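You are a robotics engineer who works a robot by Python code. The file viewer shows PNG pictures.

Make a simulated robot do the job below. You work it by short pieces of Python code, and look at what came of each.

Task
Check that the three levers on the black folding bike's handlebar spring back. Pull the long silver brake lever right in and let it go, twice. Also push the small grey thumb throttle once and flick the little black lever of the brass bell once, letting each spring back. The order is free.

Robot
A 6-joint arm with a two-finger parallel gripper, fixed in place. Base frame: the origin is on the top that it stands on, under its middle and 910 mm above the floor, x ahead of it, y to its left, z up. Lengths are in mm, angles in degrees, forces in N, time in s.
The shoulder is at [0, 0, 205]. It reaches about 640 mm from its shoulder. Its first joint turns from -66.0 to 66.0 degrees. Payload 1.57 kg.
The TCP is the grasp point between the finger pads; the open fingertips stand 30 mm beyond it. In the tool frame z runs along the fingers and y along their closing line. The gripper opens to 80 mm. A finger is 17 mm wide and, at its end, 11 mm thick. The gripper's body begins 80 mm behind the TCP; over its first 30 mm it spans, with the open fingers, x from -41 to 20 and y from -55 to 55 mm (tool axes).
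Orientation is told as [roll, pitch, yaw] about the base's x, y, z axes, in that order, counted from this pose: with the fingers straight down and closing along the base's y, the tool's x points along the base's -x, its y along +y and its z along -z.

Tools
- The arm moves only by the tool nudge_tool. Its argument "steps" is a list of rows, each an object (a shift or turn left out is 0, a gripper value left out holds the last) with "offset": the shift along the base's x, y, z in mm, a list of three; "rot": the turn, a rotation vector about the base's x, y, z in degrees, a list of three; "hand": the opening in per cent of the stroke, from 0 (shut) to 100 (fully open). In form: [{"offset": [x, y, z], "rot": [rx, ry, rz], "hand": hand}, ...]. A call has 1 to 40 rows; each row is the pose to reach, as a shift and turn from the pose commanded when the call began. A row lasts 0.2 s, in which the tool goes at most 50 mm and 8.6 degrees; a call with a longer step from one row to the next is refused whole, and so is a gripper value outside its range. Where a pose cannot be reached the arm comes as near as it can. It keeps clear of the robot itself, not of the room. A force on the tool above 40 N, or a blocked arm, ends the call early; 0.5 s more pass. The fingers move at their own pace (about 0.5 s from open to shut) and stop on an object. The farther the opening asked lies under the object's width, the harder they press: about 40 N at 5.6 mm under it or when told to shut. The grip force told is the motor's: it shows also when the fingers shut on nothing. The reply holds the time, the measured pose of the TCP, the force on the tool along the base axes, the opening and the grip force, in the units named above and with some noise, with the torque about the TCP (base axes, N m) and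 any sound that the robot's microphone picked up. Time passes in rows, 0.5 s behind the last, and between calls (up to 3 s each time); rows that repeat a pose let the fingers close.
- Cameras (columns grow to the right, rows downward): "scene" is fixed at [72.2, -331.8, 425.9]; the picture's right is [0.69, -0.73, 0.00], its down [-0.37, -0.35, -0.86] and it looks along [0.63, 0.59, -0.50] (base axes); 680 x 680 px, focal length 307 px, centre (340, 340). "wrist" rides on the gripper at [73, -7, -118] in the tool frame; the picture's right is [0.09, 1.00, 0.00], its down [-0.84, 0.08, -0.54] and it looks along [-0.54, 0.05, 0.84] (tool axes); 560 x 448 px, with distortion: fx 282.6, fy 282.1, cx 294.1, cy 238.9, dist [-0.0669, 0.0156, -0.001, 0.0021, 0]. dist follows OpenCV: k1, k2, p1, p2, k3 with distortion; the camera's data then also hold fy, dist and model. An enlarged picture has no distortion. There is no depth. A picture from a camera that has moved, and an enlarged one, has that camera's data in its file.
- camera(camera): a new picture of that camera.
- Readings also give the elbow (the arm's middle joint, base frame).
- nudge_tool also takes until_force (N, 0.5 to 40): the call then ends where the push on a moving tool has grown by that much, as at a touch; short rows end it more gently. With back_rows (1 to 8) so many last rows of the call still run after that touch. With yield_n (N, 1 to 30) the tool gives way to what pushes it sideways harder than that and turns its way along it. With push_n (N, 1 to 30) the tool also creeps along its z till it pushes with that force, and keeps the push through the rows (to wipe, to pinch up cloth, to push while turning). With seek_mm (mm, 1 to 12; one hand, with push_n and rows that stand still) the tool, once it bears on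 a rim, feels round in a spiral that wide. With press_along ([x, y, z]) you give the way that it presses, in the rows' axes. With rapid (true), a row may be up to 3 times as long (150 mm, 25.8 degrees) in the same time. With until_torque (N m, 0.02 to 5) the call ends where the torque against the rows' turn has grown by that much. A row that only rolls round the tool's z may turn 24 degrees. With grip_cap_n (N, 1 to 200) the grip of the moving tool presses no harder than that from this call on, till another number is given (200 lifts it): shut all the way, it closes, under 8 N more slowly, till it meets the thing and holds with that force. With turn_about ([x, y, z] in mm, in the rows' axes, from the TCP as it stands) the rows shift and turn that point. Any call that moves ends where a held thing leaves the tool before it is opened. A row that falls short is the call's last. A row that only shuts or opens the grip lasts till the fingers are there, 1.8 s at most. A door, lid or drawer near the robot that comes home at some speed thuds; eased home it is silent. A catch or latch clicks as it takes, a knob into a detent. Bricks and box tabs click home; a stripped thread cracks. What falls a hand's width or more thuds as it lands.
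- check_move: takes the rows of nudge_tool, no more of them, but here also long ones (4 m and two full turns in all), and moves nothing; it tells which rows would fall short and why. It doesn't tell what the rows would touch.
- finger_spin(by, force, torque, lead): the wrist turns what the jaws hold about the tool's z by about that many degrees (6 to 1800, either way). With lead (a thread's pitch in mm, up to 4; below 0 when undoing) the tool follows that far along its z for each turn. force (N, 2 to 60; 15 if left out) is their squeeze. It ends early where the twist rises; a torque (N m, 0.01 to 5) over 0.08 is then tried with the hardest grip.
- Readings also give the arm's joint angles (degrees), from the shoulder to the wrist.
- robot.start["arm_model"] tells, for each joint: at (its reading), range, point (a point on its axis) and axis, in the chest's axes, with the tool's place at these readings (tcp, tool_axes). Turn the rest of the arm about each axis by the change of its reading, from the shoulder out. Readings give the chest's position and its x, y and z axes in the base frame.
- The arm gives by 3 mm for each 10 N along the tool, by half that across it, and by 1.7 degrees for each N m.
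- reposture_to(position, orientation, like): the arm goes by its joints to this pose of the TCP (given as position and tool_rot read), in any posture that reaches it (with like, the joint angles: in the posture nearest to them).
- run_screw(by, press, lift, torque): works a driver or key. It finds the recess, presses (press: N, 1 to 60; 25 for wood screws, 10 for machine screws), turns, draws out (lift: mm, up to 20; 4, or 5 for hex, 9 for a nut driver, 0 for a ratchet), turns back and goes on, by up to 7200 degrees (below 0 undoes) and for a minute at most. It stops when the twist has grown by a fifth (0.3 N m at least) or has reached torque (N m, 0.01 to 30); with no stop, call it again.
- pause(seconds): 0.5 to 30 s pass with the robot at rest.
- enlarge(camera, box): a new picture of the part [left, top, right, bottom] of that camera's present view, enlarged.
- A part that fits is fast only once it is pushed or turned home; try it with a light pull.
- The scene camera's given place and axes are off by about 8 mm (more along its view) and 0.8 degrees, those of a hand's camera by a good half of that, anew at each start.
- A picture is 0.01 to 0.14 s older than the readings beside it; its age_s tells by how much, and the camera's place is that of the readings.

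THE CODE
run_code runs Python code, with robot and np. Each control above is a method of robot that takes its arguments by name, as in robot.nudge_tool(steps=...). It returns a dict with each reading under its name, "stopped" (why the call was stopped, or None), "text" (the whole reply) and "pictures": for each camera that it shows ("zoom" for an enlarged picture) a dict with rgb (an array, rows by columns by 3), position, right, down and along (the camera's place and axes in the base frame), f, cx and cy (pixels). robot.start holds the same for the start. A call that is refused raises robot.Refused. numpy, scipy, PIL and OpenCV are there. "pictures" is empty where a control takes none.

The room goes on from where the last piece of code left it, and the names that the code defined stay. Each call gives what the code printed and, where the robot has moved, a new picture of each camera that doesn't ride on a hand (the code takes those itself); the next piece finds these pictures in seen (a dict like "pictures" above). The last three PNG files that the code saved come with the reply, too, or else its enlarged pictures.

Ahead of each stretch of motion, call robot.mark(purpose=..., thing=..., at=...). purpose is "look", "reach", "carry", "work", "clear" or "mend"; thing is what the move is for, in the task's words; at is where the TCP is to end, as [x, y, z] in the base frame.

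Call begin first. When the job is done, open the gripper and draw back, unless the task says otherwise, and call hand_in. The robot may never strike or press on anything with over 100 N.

Request:
begin()

```text
The code runs in /workdir/runs/start0.
clock: 0.0
position: [229.1, 18.4, 311.1]
tool_rot: [0.1, -0.1, 0.0]
contact_force: [-0.5, -0.1, -0.4]
torque: [-0.01, 0.02, 0.01]
grip_width: 79.8
grip_force: 0.1
joint angles: [-14.9, 9.1, 0.0, 56.7, 0.0, 114.2, 14.9]
elbow: [55.0, 14.1, 423.1]
chest position: [-1.5, 0.5, 204.7]
chest axes: [[1.0, 0.0, 0.0], [0.0, 1.0, 0.0], [0.0, 0.0, 1.0]]
at 0 s; pictures: scene
```

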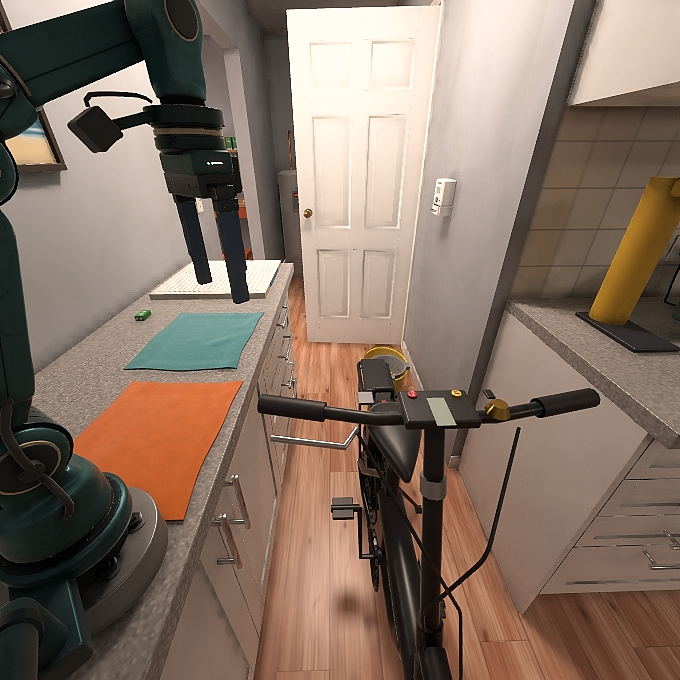

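```python
print(robot.start.keys()); print(robot.start['arm_model'])
from PIL import Image
def sv(p,name): Image.fromarray(p['rgb']).save(name)
r=robot.enlarge(camera='scene',box=[240,350,420,530]); z1=r['pictures']['zoom']; sv(z1,'a.png')
r=robot.enlarge(camera='scene',box=[440,340,620,520]); z2=r['pictures']['zoom']; sv(z2,'b.png')
r=robot.camera(camera='wrist'); w0=r['pictures']['wrist']; sv(w0,'c.png')
print(r['text'])
for p in (z1,z2,w0): print({k:v for k,v in p.items() if k!='rgb'}, p['rgb'].shape)
```

```text
dict_keys(['stopped', 'text', 'clock', 'position', 'tool_rot', 'contact_force', 'torque', 'grip_width', 'grip_force', 'joint angles', 'elbow', 'chest position', 'chest axes', 'pictures', 'arm_model'])
{'at': [-14.88, 9.11, 0.0, 56.69, 0.0, 114.21, 14.9], 'range': [[-64.0, 64.0], [-84.0, 118.0], [0.0, 0.0], [2.0, 147.0], [-164.0, 164.0], [-115.0, 115.0], [-172.0, 172.0]], 'point': [[0.0, 0.0, -105.0], [0.0, 0.0, 0.0], [10.4, 2.8, 67.2], [57.1, 15.2, 220.2], [102.3, 27.2, 267.0], [228.5, 18.9, 320.8], [228.5, 18.9, 261.8]], 'axis': [[0.0, 0.0, -1.0], [-0.2569, 0.9664, 0.0], [0.0, 0.0, 0.0], [-0.2569, 0.9664, 0.0], [0.8815, 0.2343, 0.4099], [-0.2568, 0.9665, -0.0001], [-0.0002, -0.0001, -1.0]], 'slides': [False, False, False, False, False, False, False], 'tcp': [228.5, 18.9, 106.8], 'tool_axes': [[-1.0, 0.0002, 0.0002], [0.0002, 1.0, -0.0001], [-0.0002, -0.0001, -1.0]]}
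taken
{'position': array([  72.2, -331.8,  425.9]), 'right': array([ 0.6865, -0.7271,  0.    ]), 'down': array([-0.367 , -0.3465, -0.8633]), 'along': array([ 0.6277,  0.5926, -0.5048]), 'f': 1161.1, 'cx': 377.8, 'cy': -37.8, 'age_s': 0.041} (680, 680, 3)
{'position': array([  72.2, -331.8,  425.9]), 'right': array([ 0.6865, -0.7271,  0.    ]), 'down': array([-0.367 , -0.3465, -0.8633]), 'along': array([ 0.6277,  0.5926, -0.5048]), 'f': 1161.1, 'cx': -377.8, 'cy': 0.0, 'age_s': 0.041} (680, 680, 3)
{'position': array([156.7,  12.4, 429.1]), 'right': array([-0.0928,  0.9957, -0.0016]), 'down': array([0.8368, 0.0788, 0.5418]), 'along': array([ 0.5395,  0.049 , -0.8405]), 'f': 282.6, 'cx': 294.1, 'cy': 238.9, 'fy': 282.1, 'dist': array([-0.0669,  0.0156, -0.001 ,  0.0021,  0.    ]), 'model': 'radial', 'age_s': 0.027} (448, 560, 3)
at 0 s; pictures: a.png, b.png, c.png
```

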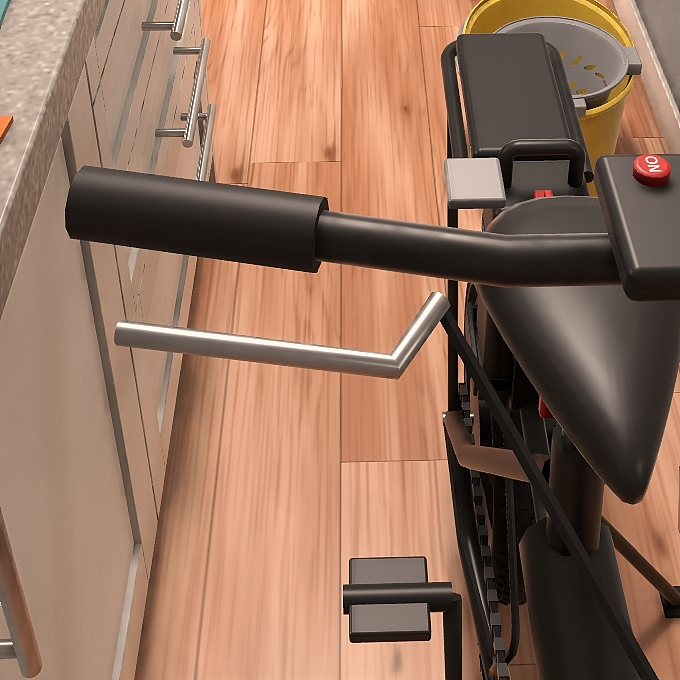

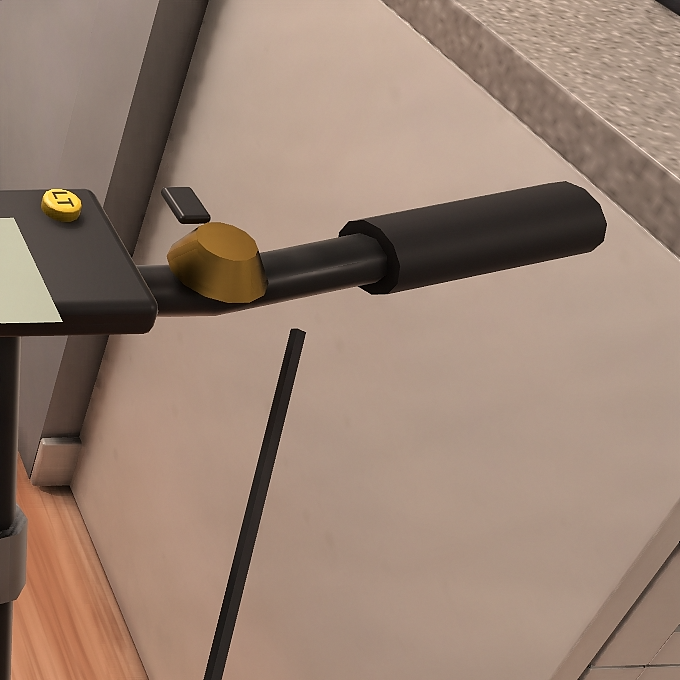

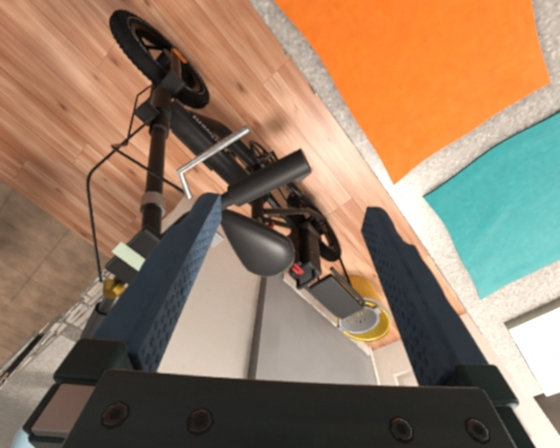

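```python
s0=robot.start['pictures']['scene']
r=robot.enlarge(camera='wrist',box=[160,100,330,270]); wz1=r['pictures']['zoom']; sv(wz1,'a.png')
r=robot.enlarge(camera='wrist',box=[60,200,210,350]); wz2=r['pictures']['zoom']; sv(wz2,'b.png')
r=robot.enlarge(camera='scene',box=[330,360,444,474]); z3=r['pictures']['zoom']; sv(z3,'c.png')
for p in (wz1,wz2,z3): print({k:v for k,v in p.items() if k!='rgb'}, p['rgb'].shape)
```

```text
{'position': array([156.7,  12.4, 429.1]), 'right': array([-0.0928,  0.9957, -0.0016]), 'down': array([0.8368, 0.0788, 0.5418]), 'along': array([ 0.5395,  0.049 , -0.8405]), 'f': 718.5, 'cx': 410.1, 'cy': 364.5, 'age_s': 0.027} (445, 560, 3)
{'position': array([156.7,  12.4, 429.1]), 'right': array([-0.0928,  0.9957, -0.0016]), 'down': array([0.8368, 0.0788, 0.5418]), 'along': array([ 0.5395,  0.049 , -0.8405]), 'f': 793.9, 'cx': 747.5, 'cy': 114.0, 'age_s': 0.027} (445, 560, 3)
{'position': array([  72.2, -331.8,  425.9]), 'right': array([ 0.6865, -0.7271,  0.    ]), 'down': array([-0.367 , -0.3465, -0.8633]), 'along': array([ 0.6277,  0.5926, -0.5048]), 'f': 1833.3, 'cx': 59.6, 'cy': -119.3, 'age_s': 0.041} (680, 680, 3)
at 0 s; pictures: a.png, b.png, c.png
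```

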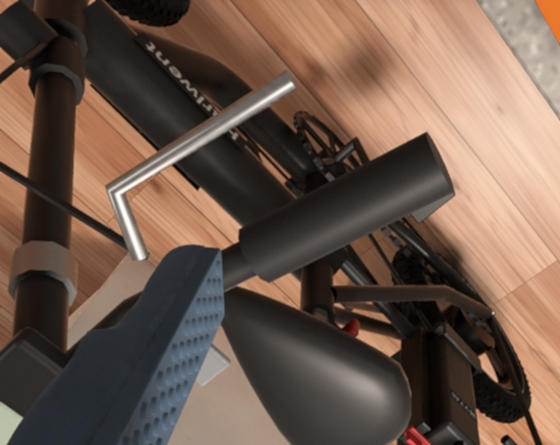

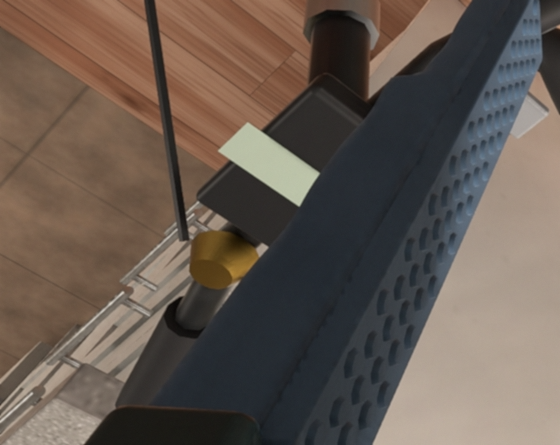

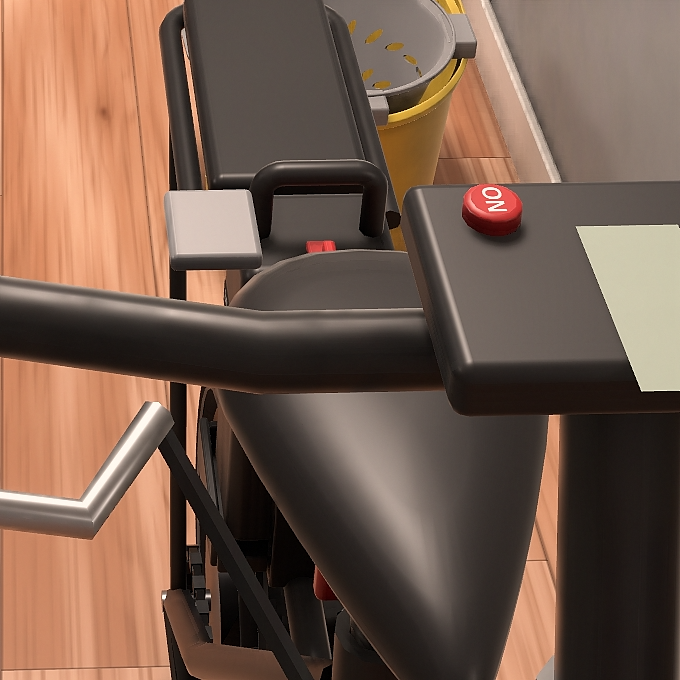

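```python
import cv2
def ray(p,uv):
    if 'dist' in p and p.get('dist') is not None:
        K=np.array([[p['f'],0,p['cx']],[0,p.get('fy',p['f']),p['cy']],[0,0,1]])
        x,y=cv2.undistortPoints(np.array([[uv]],float),K,np.array(p['dist']))[0,0]
    else:
        x=(uv[0]-p['cx'])/p['f']; y=(uv[1]-p['cy'])/p['f']
    d=np.array(p['along'])+x*np.array(p['right'])+y*np.array(p['down'])
    return np.array(p['position'],float),d/np.linalg.norm(d)
def tri(*obs):
    A=np.zeros((3,3));b=np.zeros(3);R=[]
    for p,uv in obs:
        o,d=ray(p,uv);M=np.eye(3)-np.outer(d,d);A+=M;b+=M@o;R.append((o,M))
    X=np.linalg.solve(A,b)
    return X.round(1),[round(float(np.linalg.norm(M@(X-o))),1) for o,M in R]
def atz(p,uv,z):
    o,d=ray(p,uv);return (o+d*(z-o[2])/d[2]).round(1)
def proj(p,X):
    v=np.array(X,float)-p['position'];c=np.array([v@p['right'],v@p['down'],v@p['along']])
    if p.get('dist') is not None:
        K=np.array([[p['f'],0,p['cx']],[0,p.get('fy',p['f']),p['cy']],[0,0,1]])
        return cv2.projectPoints(c[None],np.zeros(3),np.zeros(3),K,np.array(p['dist']))[0][0,0]
    return np.array([p['cx']+p['f']*c[0]/c[2],p['cy']+p['f']*c[1]/c[2]])
for n,o in dict(tip=[(z1,(118,333)),(wz1,(291,81))],bend=[(z1,(398,368)),(wz1,(114,189))],piv=[(z1,(439,297)),(wz1,(141,257))],
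 gend=[(z1,(74,203)),(wz1,(442,165))],gin=[(z1,(322,234)),(wz1,(252,255))],bell=[(z2,(226,241)),(wz2,(213,274))],
 d1=[(z3,(642,391)),(wz2,(248,123))],d2=[(z2,(62,321)),(wz2,(219,151))],thr=[(z3,(165,192)),(wz1,(229,362))],thr2=[(z3,(251,192)),(wz1,(203,385))]).items():
    print(n,tri(*o))
```

```text
tip (array([234. , -37.9,  70.1]), [0.8, 0.8])
bend (array([ 296.4, -129. ,   69.4]), [1.6, 1.6])
piv (array([ 332.6, -118.5,   71.8]), [1.5, 1.5])
gend (array([266.2,  38.3,  69.9]), [0.3, 0.3])
gin (array([325.4, -58.5,  72.1]), [1.3, 1.3])
bell (array([ 507.8, -263.3,   97.2]), [0.6, 0.6])
d1 (array([ 397.2, -215.7,   99.7]), [0.4, 0.4])
d2 (array([ 416.3, -234.7,   99.8]), [0.5, 0.5])
thr (array([390.1, -71.8,  81.1]), [1.7, 1.7])
thr2 (array([409.2, -88.3,  79. ]), [1.6, 1.6])
at 0 s; pictures: none, as the robot has not moved
```

```python
r=robot.enlarge(camera='scene',box=[455,370,525,440]); z4=r['pictures']['zoom']; sv(z4,'a.png')
r=robot.enlarge(camera='scene',box=[140,140,310,310]); z5=r['pictures']['zoom']; sv(z5,'b.png')
r=robot.enlarge(camera='scene',box=[330,370,400,440]); z6=r['pictures']['zoom']; sv(z6,'c.png')
for p in (z4,z5,z6): print({k:v for k,v in p.items() if k!='rgb'}, p['rgb'].shape)
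print('display',[atz(z3,uv,99) for uv in [(407,188),(462,368),(577,226),(642,391)]],[atz(z2,uv,99) for uv in [(92,191),(152,308),(14,218),(62,321)]])
print('buttons',atz(z3,(493,200),105),atz(z2,(63,200),105))
print('thr',[atz(z3,uv,80) for uv in [(165,192),(251,192),(261,255),(172,255)]])
for z in (75,85,95): print('belllever',z,[atz(z2,uv,z) for uv in [(162,187),(190,187),(209,215),(180,217)]])
print('left grip',atz(z2,(370,257),71),atz(z2,(585,215),71))
```

```text
{'position': array([  72.2, -331.8,  425.9]), 'right': array([ 0.6865, -0.7271,  0.    ]), 'down': array([-0.367 , -0.3465, -0.8633]), 'along': array([ 0.6277,  0.5926, -0.5048]), 'f': 2985.6, 'cx': -1117.1, 'cy': -291.4, 'age_s': 0.041} (680, 680, 3)
{'position': array([  72.2, -331.8,  425.9]), 'right': array([ 0.6865, -0.7271,  0.    ]), 'down': array([-0.367 , -0.3465, -0.8633]), 'along': array([ 0.6277,  0.5926, -0.5048]), 'f': 1229.4, 'cx': 800.0, 'cy': 800.0, 'age_s': 0.041} (680, 680, 3)
{'position': array([  72.2, -331.8,  425.9]), 'right': array([ 0.6865, -0.7271,  0.    ]), 'down': array([-0.367 , -0.3465, -0.8633]), 'along': array([ 0.6277,  0.5926, -0.5048]), 'f': 2985.6, 'cx': 97.1, 'cy': -291.4, 'age_s': 0.041} (680, 680, 3)
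display [array([ 422.6, -132.1,   99. ]), array([ 375.3, -180. ,   99. ]), array([ 440.7, -174. ,   99. ]), array([ 398.5, -215.5,   99. ])] [array([ 499.3, -209.8,   99. ]), array([ 448. , -256.6,   99. ]), array([ 459.7, -193.5,   99. ]), array([ 417.9, -234.5,   99. ])]
buttons [ 427.8 -155.3  105. ] [ 477.4 -205.7  105. ]
thr [array([393.4, -70.6,  80. ]), array([410.5, -88.7,  80. ]), array([ 391.2, -107.3,   80. ]), array([374.3, -89.4,  80. ])]
belllever 75 [array([ 556. , -223.5,   75. ]), array([ 565.1, -233. ,   75. ]), array([ 550.9, -246.8,   75. ]), array([ 540.4, -237.8,   75. ])]
belllever 85 [array([ 542.2, -226.6,   85. ]), array([ 551. , -235.8,   85. ]), array([ 537.2, -249.2,   85. ]), array([ 527.1, -240.4,   85. ])]
belllever 95 [array([ 528.5, -229.6,   95. ]), array([ 537. , -238.7,   95. ]), array([ 523.6, -251.7,   95. ]), array([ 513.8, -243.1,   95. ])]
left grip [ 576.4 -307.5   71. ] [ 675.  -371.6   71. ]
at 0 s; pictures: a.png, b.png, c.png
```

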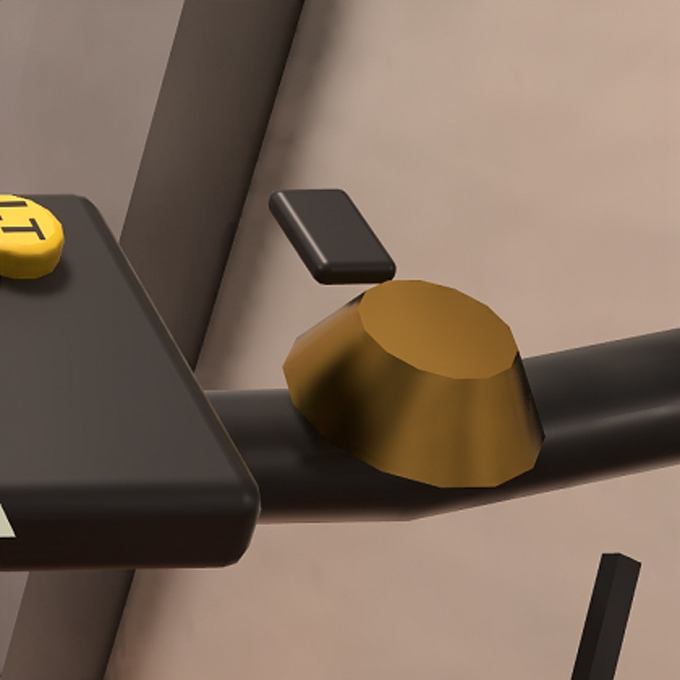

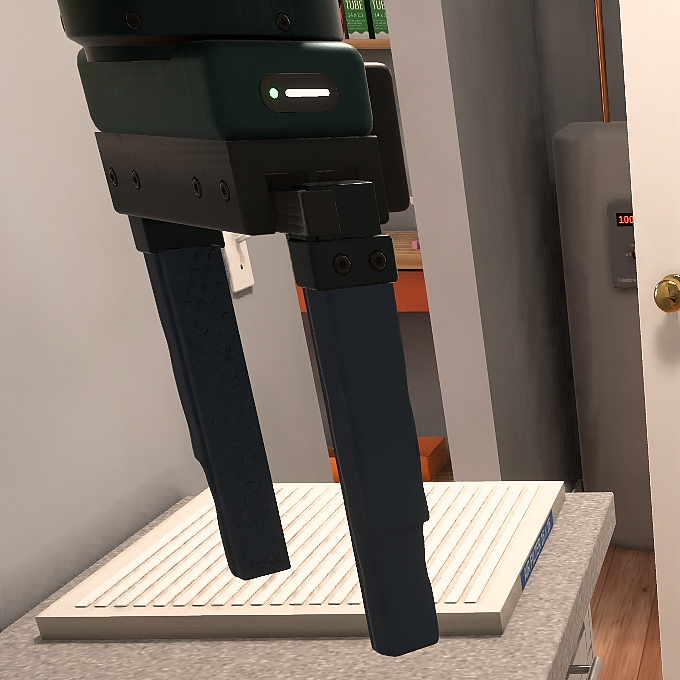

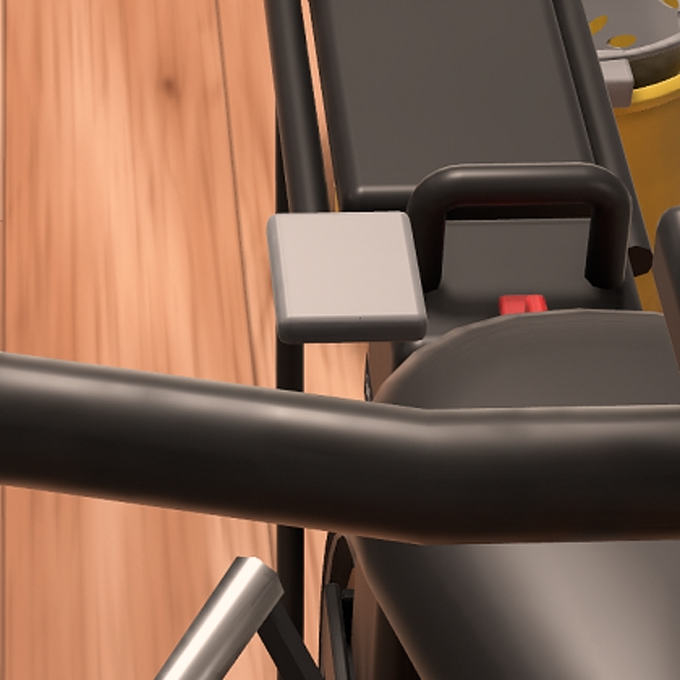

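```python
from scipy.spatial.transform import Rotation as Ro
R0=np.diag([-1.,1,-1])
last=robot.start
def ori(rpy): return Ro.from_euler('xyz',rpy,degrees=True)
cmdP=np.array(last['position'],float); cmdR=ori(last['tool_rot'])
def rows_for(poses,P=None,R=None):
    P=cmdP if P is None else P; R=cmdR if R is None else R
    out=[]
    for q in poses:
        d={'offset':[float(x) for x in (np.array(q[0])-P)],'rot':[float(x) for x in (q[1]*R.inv()).as_rotvec(degrees=True)]}
        if len(q)>2 and q[2] is not None: d['hand']=float(q[2])
        out.append(d)
    return out
def line(P0,Ra,P1,Rb,n,hand=None,ease=True):
    rv=(Rb*Ra.inv()).as_rotvec(); out=[]
    for i in range(1,n+1):
        s=i/n
        if ease: s=0.5-0.5*np.cos(np.pi*s)
        out.append((np.array(P0)+(np.array(P1)-np.array(P0))*s,Ro.from_rotvec(rv*s)*Ra,hand))
    return out
def run(poses,**kw):
    global cmdP,cmdR,last
    last=robot.nudge_tool(steps=rows_for(poses),**kw)
    if last['stopped']:
        cmdP=np.array(last['position'],float); cmdR=ori(last['tool_rot'])
    else:
        cmdP=np.array(poses[-1][0],float); cmdR=poses[-1][1]
    print(last['text']); return last
Rb=ori([0,0,34]); Pa=np.array([228.5,-68.3,130])
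ps=line(cmdP,cmdR,Pa,Rb,9,hand=0)
print(robot.check_move(steps=rows_for(ps+[(Pa-[0,0,45],Rb)]))['text'])
robot.mark(purpose='reach',thing='long silver brake lever',at=[228.5,-68.3,85])
r=run(ps)
print(r['pictures'].keys())
w1=robot.camera(camera='wrist')['pictures']['wrist']; sv(w1,'a.png')
w1a=robot.enlarge(camera='wrist',box=[60,150,260,310])['pictures']['zoom']; sv(w1a,'b.png')
w1b=robot.enlarge(camera='wrist',box=[240,150,440,310])['pictures']['zoom']; sv(w1b,'c.png')
```

```text
every row is in reach
clock: 2.2
position: [225.3, -69.2, 129.0]
tool_rot: [0.3, -0.1, 34.0]
contact_force: [0.2, 0.4, 0.9]
torque: [0.0, 0.0, -0.01]
grip_width: 0.1
grip_force: 29.6
joint angles: [7.4, 8.5, 0.0, 113.5, 0.2, 58.1, -41.6]
elbow: [55.1, -7.1, 427.2]
joints allow a turn about the tool's z of: [210.0, -130.0]
chest position: [-1.5, 0.5, 204.7]
chest axes: [[1.0, 0.0, 0.0], [0.0, 1.0, 0.0], [0.0, 0.0, 1.0]]
dict_keys([])
at 2 s; pictures: scene, a.png, b.png, c.png
```

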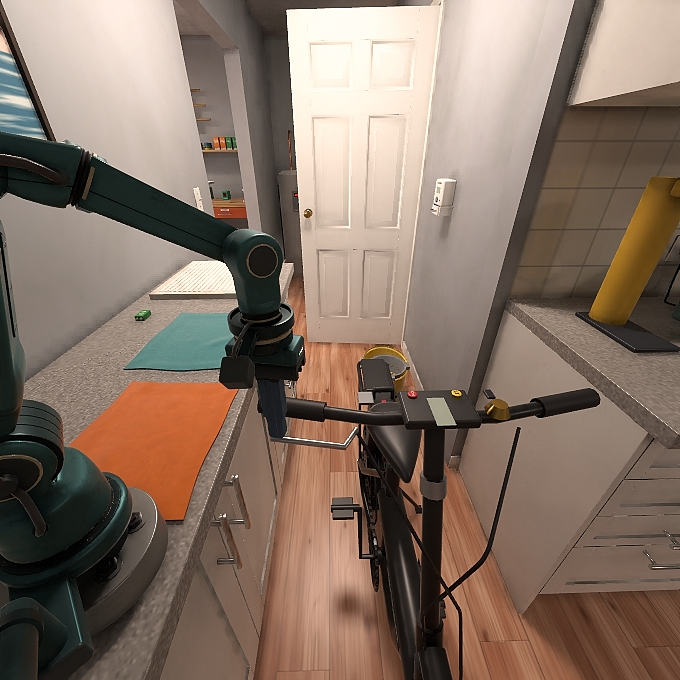

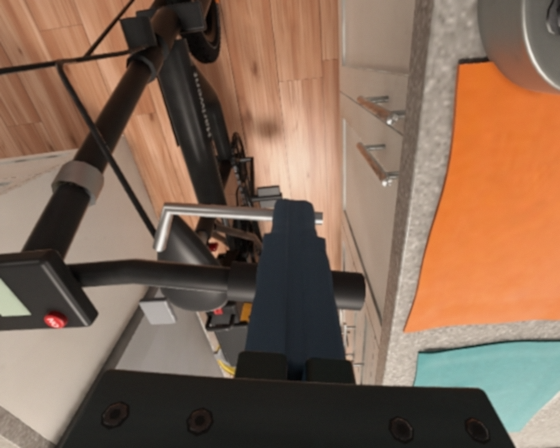

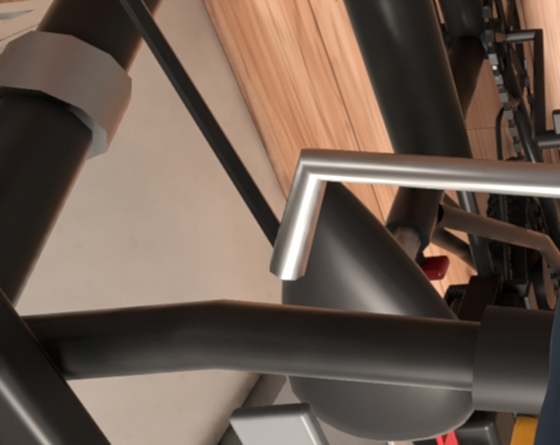

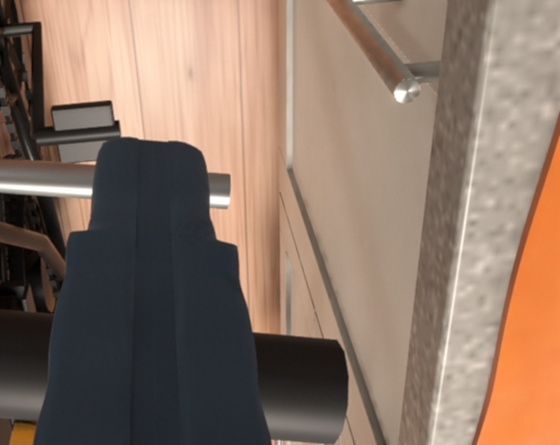

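```python
r=robot.enlarge(camera='wrist',box=[30,240,200,376]); w1c=r['pictures']['zoom']; sv(w1c,'a.png')
print(r.keys())
for p in (w1,w1a,w1b,w1c): print({k:v for k,v in p.items() if k!='rgb'})
for n,o in dict(tip=[(z1,(118,333)),(wz1,(291,81)),(w1b,(230,191))],bend=[(z1,(398,368)),(wz1,(114,189)),(w1a,(314,166))],piv=[(z1,(439,297)),(wz1,(141,257)),(w1a,(287,274))],
 gend=[(z1,(74,203)),(wz1,(442,165)),(w1b,(343,392))],gin=[(z1,(322,234)),(wz1,(252,255)),(w1a,(484,358))]).items():
    print(n,tri(*o),tri(o[0],o[2]),tri(o[1],o[2]))
z7=robot.enlarge(camera='scene',box=[240,370,380,510])['pictures']['zoom']; sv(z7,'b.png')
print(proj(z7,np.array(last['position'])-[0,0,30]))
```

```text
dict_keys(['stopped', 'text', '2.97 times; it has an f, cx and cy of its own', 'pictures'])
{'position': array([ 169.7, -116.3,  247.2]), 'right': array([-0.634 ,  0.7734,  0.0028]), 'down': array([0.6497, 0.5307, 0.5443]), 'along': array([ 0.4195,  0.3468, -0.8389]), 'f': 282.6, 'cx': 294.1, 'cy': 238.9, 'fy': 282.1, 'dist': array([-0.0669,  0.0156, -0.001 ,  0.0021,  0.    ]), 'model': 'radial', 'age_s': 0.044}
{'position': array([ 169.7, -116.3,  247.2]), 'right': array([-0.634 ,  0.7734,  0.0028]), 'down': array([0.6497, 0.5307, 0.5443]), 'along': array([ 0.4195,  0.3468, -0.8389]), 'f': 744.1, 'cx': 649.8, 'cy': 246.7, 'age_s': 0.044}
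{'position': array([ 169.7, -116.3,  247.2]), 'right': array([-0.634 ,  0.7734,  0.0028]), 'down': array([0.6497, 0.5307, 0.5443]), 'along': array([ 0.4195,  0.3468, -0.8389]), 'f': 769.7, 'cx': 151.9, 'cy': 247.3, 'age_s': 0.044}
{'position': array([ 169.7, -116.3,  247.2]), 'right': array([-0.634 ,  0.7734,  0.0028]), 'down': array([0.6497, 0.5307, 0.5443]), 'along': array([ 0.4195,  0.3468, -0.8389]), 'f': 840.2, 'cx': 842.4, 'cy': 1.9, 'age_s': 0.044}
tip (array([233.4, -38. ,  69.8]), [1.5, 0.2, 1.5]) (array([232.4, -39.5,  72.2]), [1.4, 1.4]) (array([232.9, -37.8,  68.5]), [0.6, 0.6])
bend (array([ 296.4, -128.7,   68.9]), [1.9, 1.3, 0.8]) (array([ 298.3, -128.2,   67.2]), [1.2, 1.2]) (array([ 294.4, -128. ,   70.5]), [0.1, 0.1])
piv (array([ 332.5, -118.5,   71.1]), [2.0, 1.1, 0.9]) (array([ 333.7, -118.4,   70.4]), [1.4, 1.4]) (array([ 331.8, -118.5,   70.3]), [0.2, 0.2])
gend (array([265.3,  38.6,  69.1]), [0.9, 1.5, 2.3]) (array([264.1,  37.9,  69.9]), [1.6, 1.6]) (array([265.1,  38.8,  68.4]), [1.9, 1.9])
gin (array([325.1, -57.8,  70.9]), [2.2, 0.7, 2.0]) (array([329.3, -54.8,  65.8]), [1.7, 1.7]) (array([323.6, -57.7,  71. ]), [0.9, 0.9])
[178.23499921 338.00826181]
at 2 s; pictures: a.png, b.png
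```

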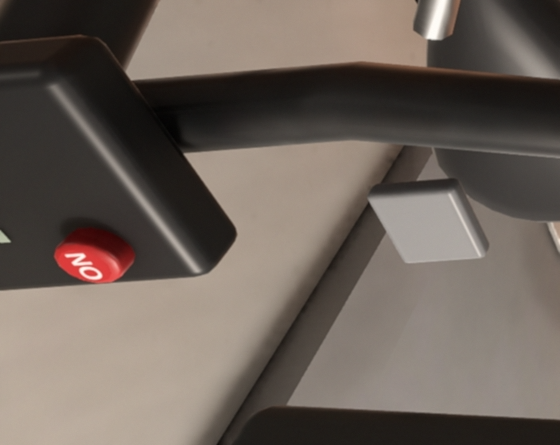

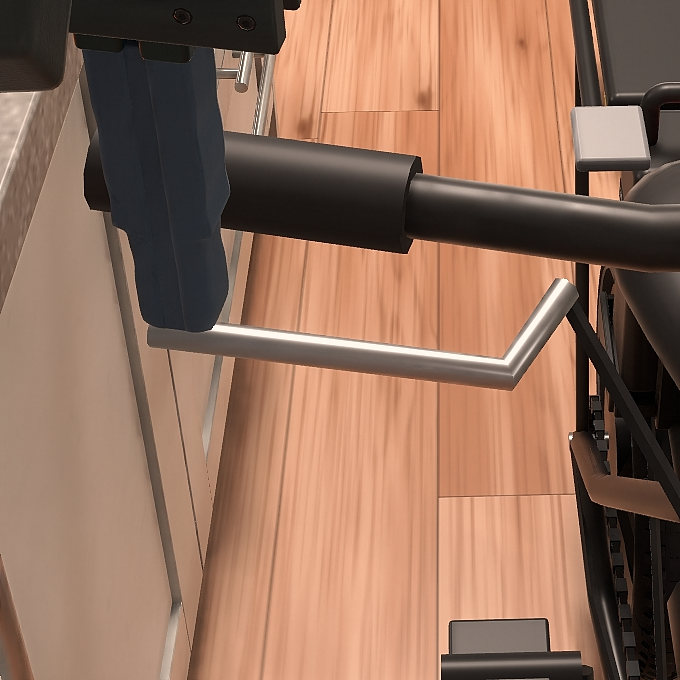

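```python
for a,b in [((424,318),(369,195)),((280,320),(452,188)),((270,214),(484,258)),((408,212),(405,263))]: print(tri((z6,a),(w1c,b)))
print('ON',tri((z3,(493,200)),(w1c,(85,263))))
piv=np.array([332.5,-118.5,82]); nB=np.array([0.825,0.565,0])
Ppre=np.array([228.5,-68.3,82]); Pc=Ppre+nB*9
def arc(a):
    Q=Ro.from_rotvec([0,0,-np.radians(a)]); return (piv+Q.apply(Pc-piv),Q*Rb)
run(line(cmdP,cmdR,Ppre,Rb,4))
robot.mark(purpose='work',thing='long silver brake lever',at=[float(x) for x in arc(22)[0]])
angs=list(np.arange(0,14.1,2))+list(np.arange(15,25.1,0.8))
ps=[(Ppre+nB*4.5,Rb)]+[arc(a) for a in angs]
r=run(ps,until_force=15)
def snapB():
    global zb,wb
    zb=robot.enlarge(camera='scene',box=[240,370,380,510])['pictures']['zoom']; sv(zb,'a.png')
    wb=robot.camera(camera='wrist')['pictures']['wrist']; sv(wb,'b.png')
snapB()
```

```text
(array([ 390. , -107.9,   79. ]), [1.7, 1.7])
(array([371.9, -91.1,  79.8]), [1.8, 1.8])
(array([393.2, -70.9,  79. ]), [1.3, 1.3])
(array([410.9, -88.2,  78.5]), [1.3, 1.3])
ON (array([ 427.5, -155.7,  103.5]), [1.5, 1.5])
clock: 3.4
position: [227.0, -67.1, 83.0]
tool_rot: [0.2, -0.1, 34.0]
contact_force: [-0.3, -1.1, 0.3]
torque: [0.02, 0.03, -0.02]
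grip_width: 0.1
grip_force: 30.3
joint angles: [6.9, 14.8, 0.0, 120.7, 0.2, 44.4, -41.0]
elbow: [79.5, -11.1, 418.0]
joints allow a turn about the tool's z of: [210.0, -130.0]
chest position: [-1.5, 0.5, 204.7]
chest axes: [[1.0, 0.0, 0.0], [0.0, 1.0, 0.0], [0.0, 0.0, 1.0]]
clock: 8.3
position: [266.2, -26.7, 82.5]
tool_rot: [-0.2, 0.5, 9.4]
contact_force: [-6.8, -0.6, 2.4]
torque: [0.02, 0.12, 0.03]
grip_width: 0.1
grip_force: 29.6
joint angles: [-3.1, 21.6, 0.0, 110.2, -0.4, 48.7, -5.9]
elbow: [105.2, 8.7, 405.2]
joints allow a turn about the tool's z of: [180.0, -160.0]
chest position: [-1.5, 0.5, 204.7]
chest axes: [[1.0, 0.0, 0.0], [0.0, 1.0, 0.0], [0.0, 0.0, 1.0]]
at 8 s; pictures: scene, a.png, b.png
```

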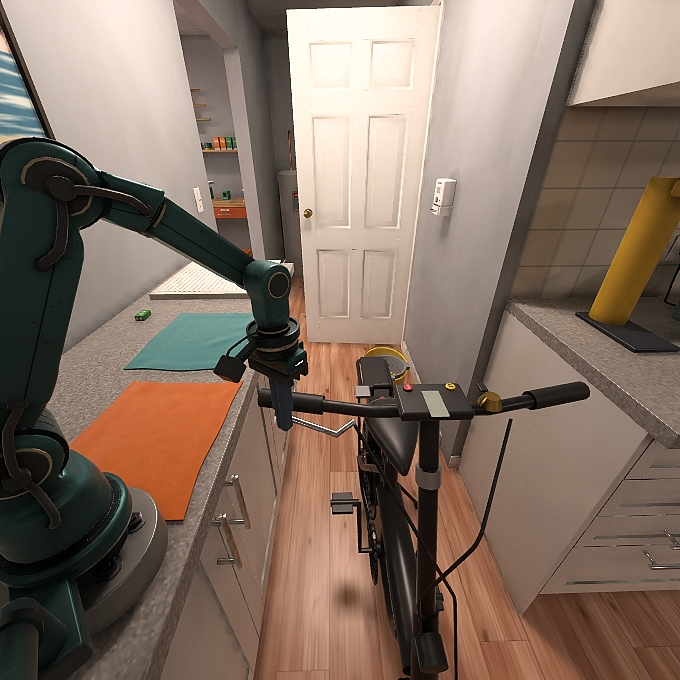

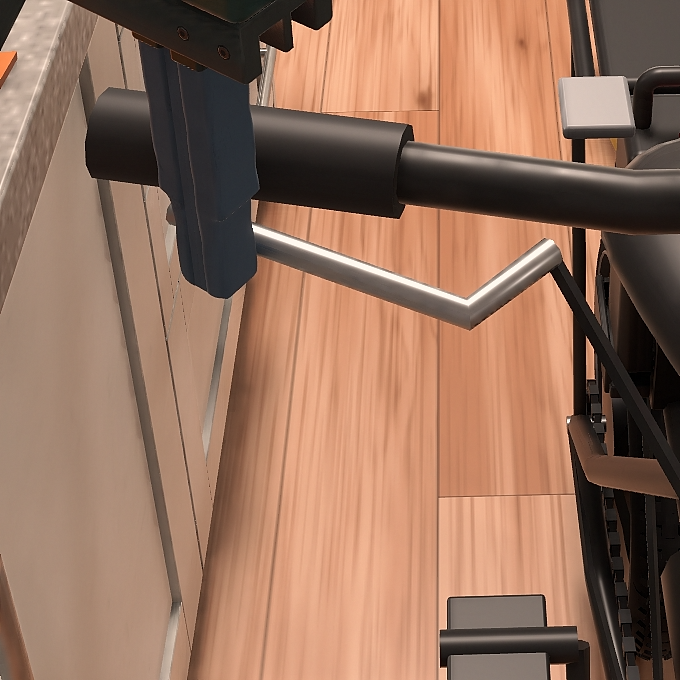

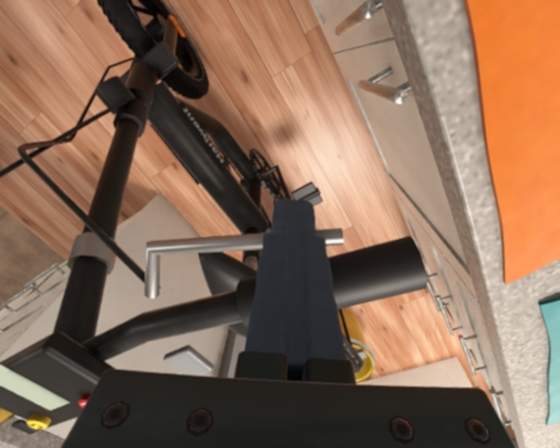

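```python
s1=seen['scene']
for n,a,b in [('piv',(567,287),(553,250)),('bend',(510,375),(470,314)),('tip',(150,333),(170,212)),('gend',(93,178),(97,133)),('gin',(413,204),(405,171)),('thr',(610,134),(597,103))]:
    z=79 if n=='thr' else 70
    A=atz(z7,a,z);B=atz(zb,b,z);print(n,A,B,(B-A).round(1))
print('pedal',atz(z7,(497,620),-740),atz(zb,(497,597),-740))
wb1=robot.enlarge(camera='wrist',box=[130,190,450,446])['pictures']['zoom']; sv(wb1,'a.png')
im=np.concatenate([s0['rgb'][330:680,230:620],s1['rgb'][330:680,230:620]],1)
Image.fromarray(im).resize((1560,700),Image.LANCZOS).save('b.png')
z1b=robot.enlarge(camera='scene',box=[240,350,420,530])['pictures']['zoom']
Image.fromarray(np.concatenate([z1['rgb'],z1b['rgb']],1)).save('c.png')
```

```text
piv [ 335.6 -118.5   70. ] [ 344.5 -104.8   70. ] [ 8.9 13.7  0. ]
bend [ 297.8 -128.7   70. ] [ 306.6 -103.9   70. ] [ 8.8 24.8  0. ]
tip [234.1 -38.1  70. ] [ 2.695e+02 -1.000e-01  7.000e+01] [35.4 38.   0. ]
gend [261.2  32.7  70. ] [275.5  51.5  70. ] [14.3 18.8  0. ]
gin [328.1 -56.5  70. ] [337.5 -42.9  70. ] [ 9.4 13.6  0. ]
thr [392.8 -88.7  79. ] [402.6 -74.7  79. ] [ 9.8 14.   0. ]
pedal [ 619.3  171.9 -740. ] [ 634.1  185.7 -740. ]
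at 8 s; pictures: a.png, b.png, c.png
```

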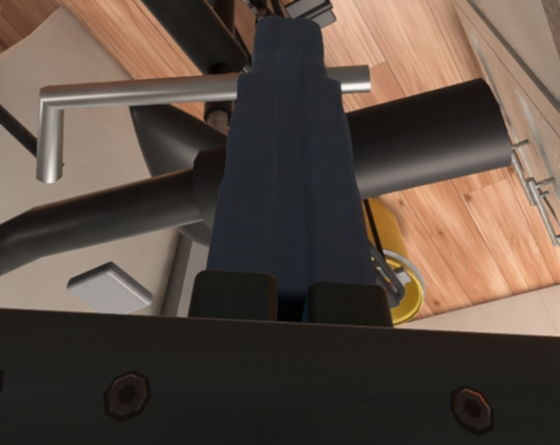

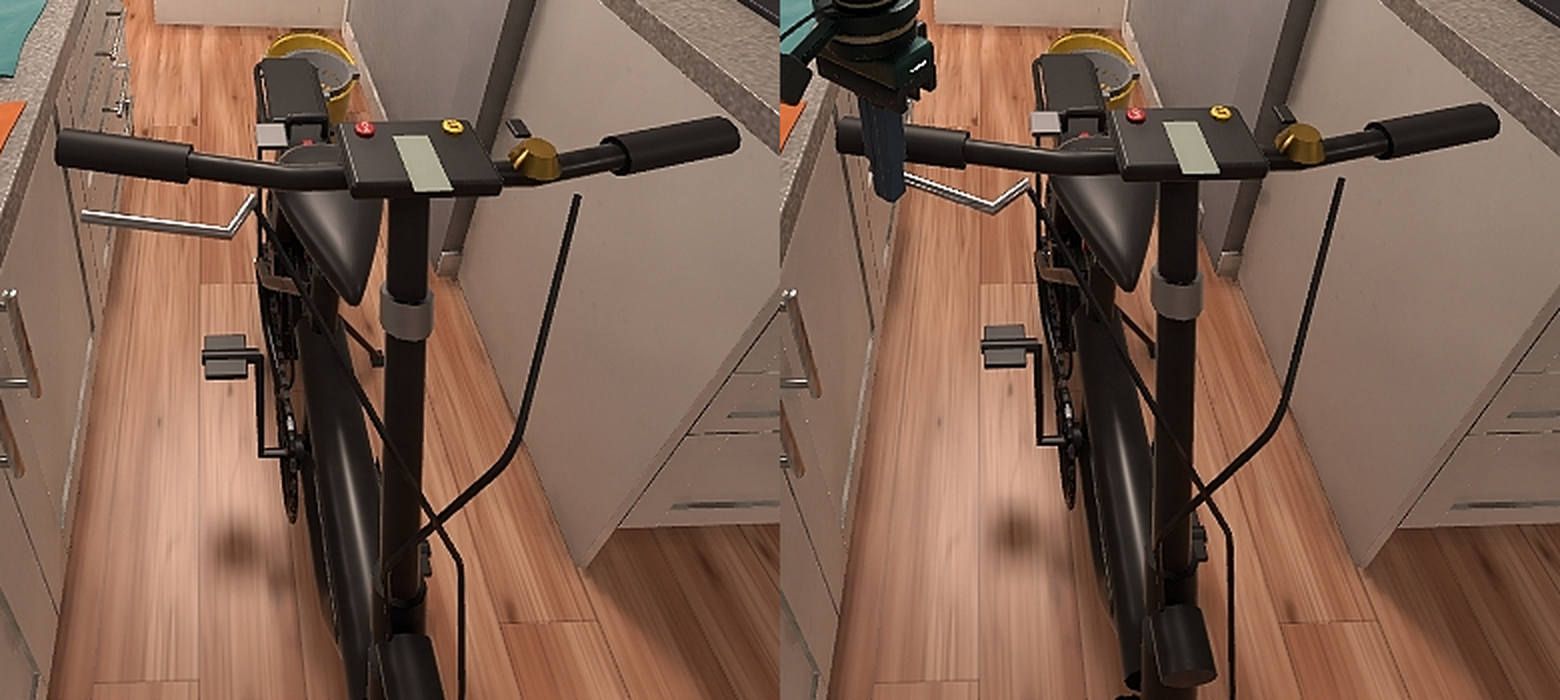

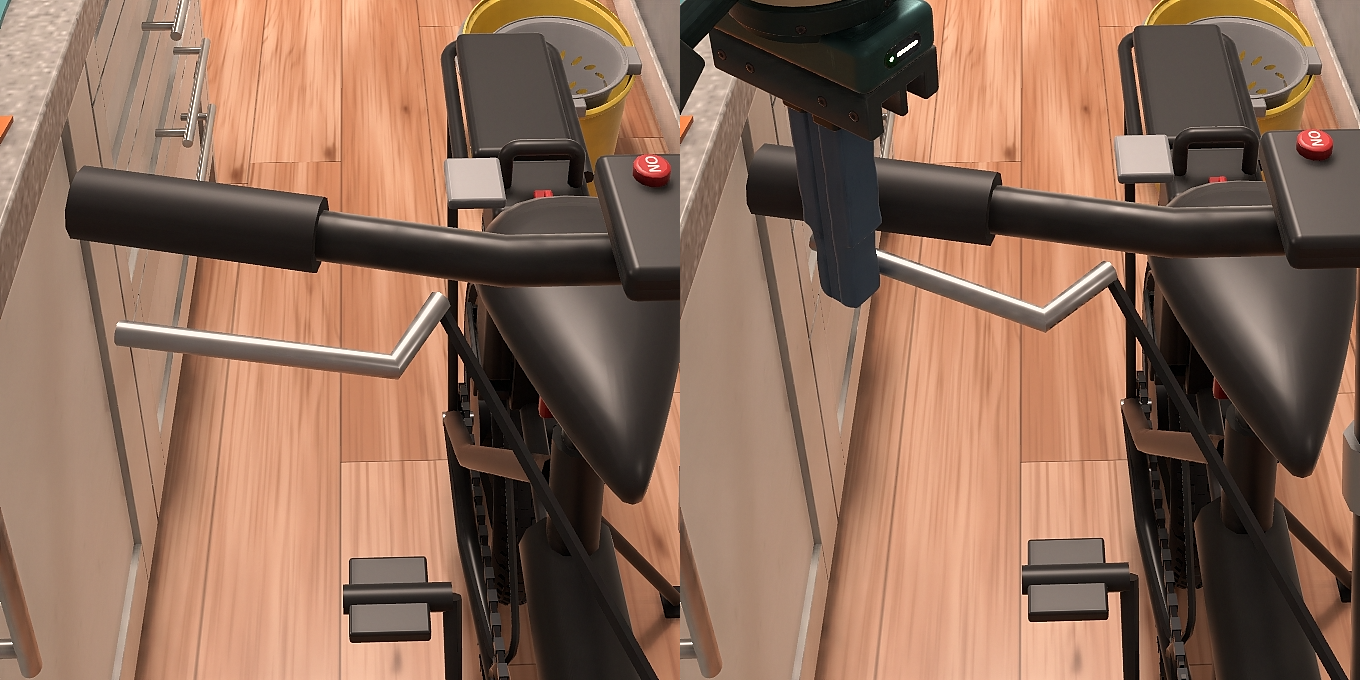

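```python
r=robot.pause(seconds=1.0); print(r['text'])
zb2=robot.enlarge(camera='scene',box=[240,370,380,510])['pictures']['zoom']; sv(zb2,'a.png')
wb2=robot.enlarge(camera='wrist',box=[130,210,290,338])['pictures']['zoom']; sv(wb2,'b.png')
wb3=robot.enlarge(camera='wrist',box=[290,200,450,328])['pictures']['zoom']; sv(wb3,'c.png')
```

```text
clock: 9.3
position: [266.3, -26.6, 82.4]
tool_rot: [-0.2, 0.5, 9.4]
contact_force: [-5.8, -0.6, 3.2]
mean force: [-6.45, -0.61, 2.66]
torque: [-0.01, 0.12, 0.03]
grip_width: 0.1
grip_force: 29.6
joint angles: [-3.2, 21.6, 0.0, 110.2, -0.4, 48.7, -5.8]
elbow: [105.2, 8.7, 405.2]
chest position: [-1.5, 0.5, 204.7]
chest axes: [[1.0, 0.0, 0.0], [0.0, 1.0, 0.0], [0.0, 0.0, 1.0]]
at 9 s; pictures: scene, a.png, b.png, c.png
```

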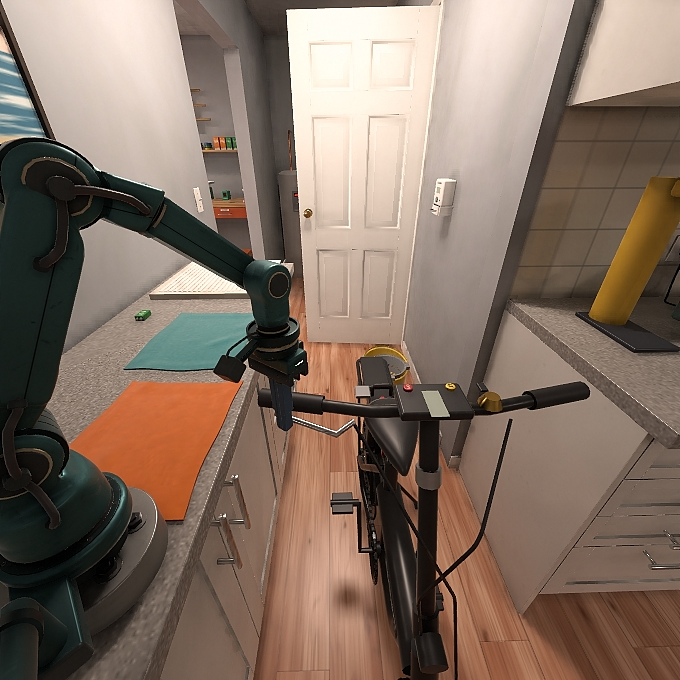

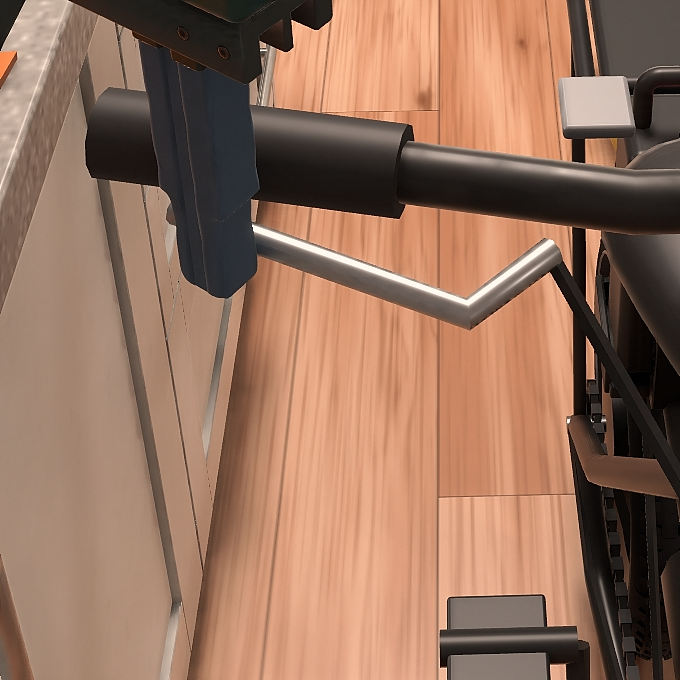

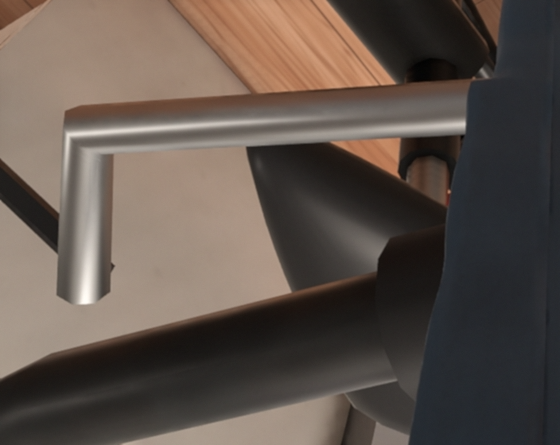

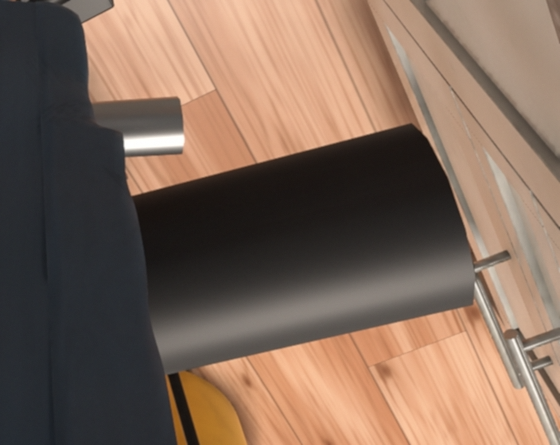

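```python
for n,a,b in [('piv',(553,250),(wb2,(83,296))),('bend',(470,314),(wb2,(88,131))),('tip',(170,212),(wb3,(182,125))),('gend',(97,133),(wb3,(445,212)))]:
    print(n,tri((zb2,a),b),atz(*b,70))
# grip and bar diameter, axis from silhouettes
def cyl(p,e1,e2):
    N=[]
    for e in (e1,e2):
        o,d1=ray(p,e[0]);o,d2=ray(p,e[1]);n=np.cross(d1,d2);N.append(n/np.linalg.norm(n))
    return o,N
from scipy.optimize import least_squares
def fitcyl(views,x0):
    def f(x):
        c=np.array([x[0],x0[1],x[1]]);a=np.array([np.cos(x[2]),np.sin(x[2]),0]);res=[]
        for p,pts in views:
            for uv in pts:
                o,d=ray(p,uv);n=np.cross(a,d);n/=np.linalg.norm(n);res.append(abs(n@(o-c))-x[3])
        return res
    s=least_squares(f,[x0[0],x0[2],np.radians(x0[3]),x0[4]]);x=s.x
    return [round(x[0],1),x0[1],round(x[1],1)],round(np.degrees(x[2]),1),round(x[3],1),np.round(s.fun,1)
print('grip',fitcyl([(zb2,[(110,88),(405,122),(95,179),(400,218)]),(wb3,[(140,195),(410,125),(170,373),(468,305)])],[310,0,70,120,16]))
print('bar',fitcyl([(zb2,[(415,142),(620,169),(410,202),(620,232)]),(wb2,[(60,352),(370,273),(170,441),(390,382)])],[348,-60,70,120,11]))
print('lever',fitcyl([(zb2,[(260,226),(460,296),(260,251),(460,324)]),(wb2,[(120,102),(460,81),(120,153),(460,134)])],[287,-50,70,110,4.5]))
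```

```text
piv (array([ 346.7, -102.8,   66.4]), [0.5, 0.5]) [ 342.  -101.2   70. ]
bend (array([ 308. , -101.7,   65.8]), [1.1, 1.1]) [303.1 -99.8  70. ]
tip (array([271.1,   3.3,  66.2]), [0.5, 0.5]) [268.4   1.9  70. ]
gend (array([274.9,  51.7,  69.3]), [0.9, 0.9]) [273.5  50.9  70. ]
grip ([np.float64(298.5), 0, np.float64(78.3)], np.float64(123.5), np.float64(15.3), array([ 0.9,  0.9,  0.1,  0.4,  0.1, -0.5, -1.1, -0.7]))
bar ([np.float64(332.5), -60, np.float64(82.2)], np.float64(122.7), np.float64(9.8), array([ 0.2, -0.1, -0.3,  0.4, -0.1, -0. ,  0.6, -0.7]))
lever ([np.float64(277.6), -50, np.float64(82.7)], np.float64(108.6), np.float64(3.8), array([-0.2, -0. , -0.2,  0. ,  0. ,  0.1,  0.1,  0.1]))
at 9 s; pictures: none, as the robot has not moved
```

```python
robot.mark(purpose='clear',thing='long silver brake lever',at=[float(x) for x in arc(3)[0]])
print(angs[-1])
r=run([arc(23.3),arc(22),arc(22),arc(22),arc(22),arc(22)])
snapB()
```

```text
24.60000000000001
clock: 10.5
position: [262.1, -29.0, 83.1]
tool_rot: [-0.3, 0.7, 12.0]
contact_force: [-4.0, -2.5, -2.0]
mean force: [-4.11, -2.92, -1.77]
torque: [-0.07, 0.13, 0.0]
grip_width: 0.1
grip_force: 29.6
joint angles: [-2.6, 21.0, 0.0, 111.1, -0.5, 48.6, -9.0]
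elbow: [103.0, 6.2, 408.9]
joints allow a turn about the tool's z of: [180.0, -160.0]
chest position: [-1.5, 0.5, 204.7]
chest axes: [[1.0, 0.0, 0.0], [0.0, 1.0, 0.0], [0.0, 0.0, 1.0]]
at 11 s; pictures: scene, a.png, b.png
```

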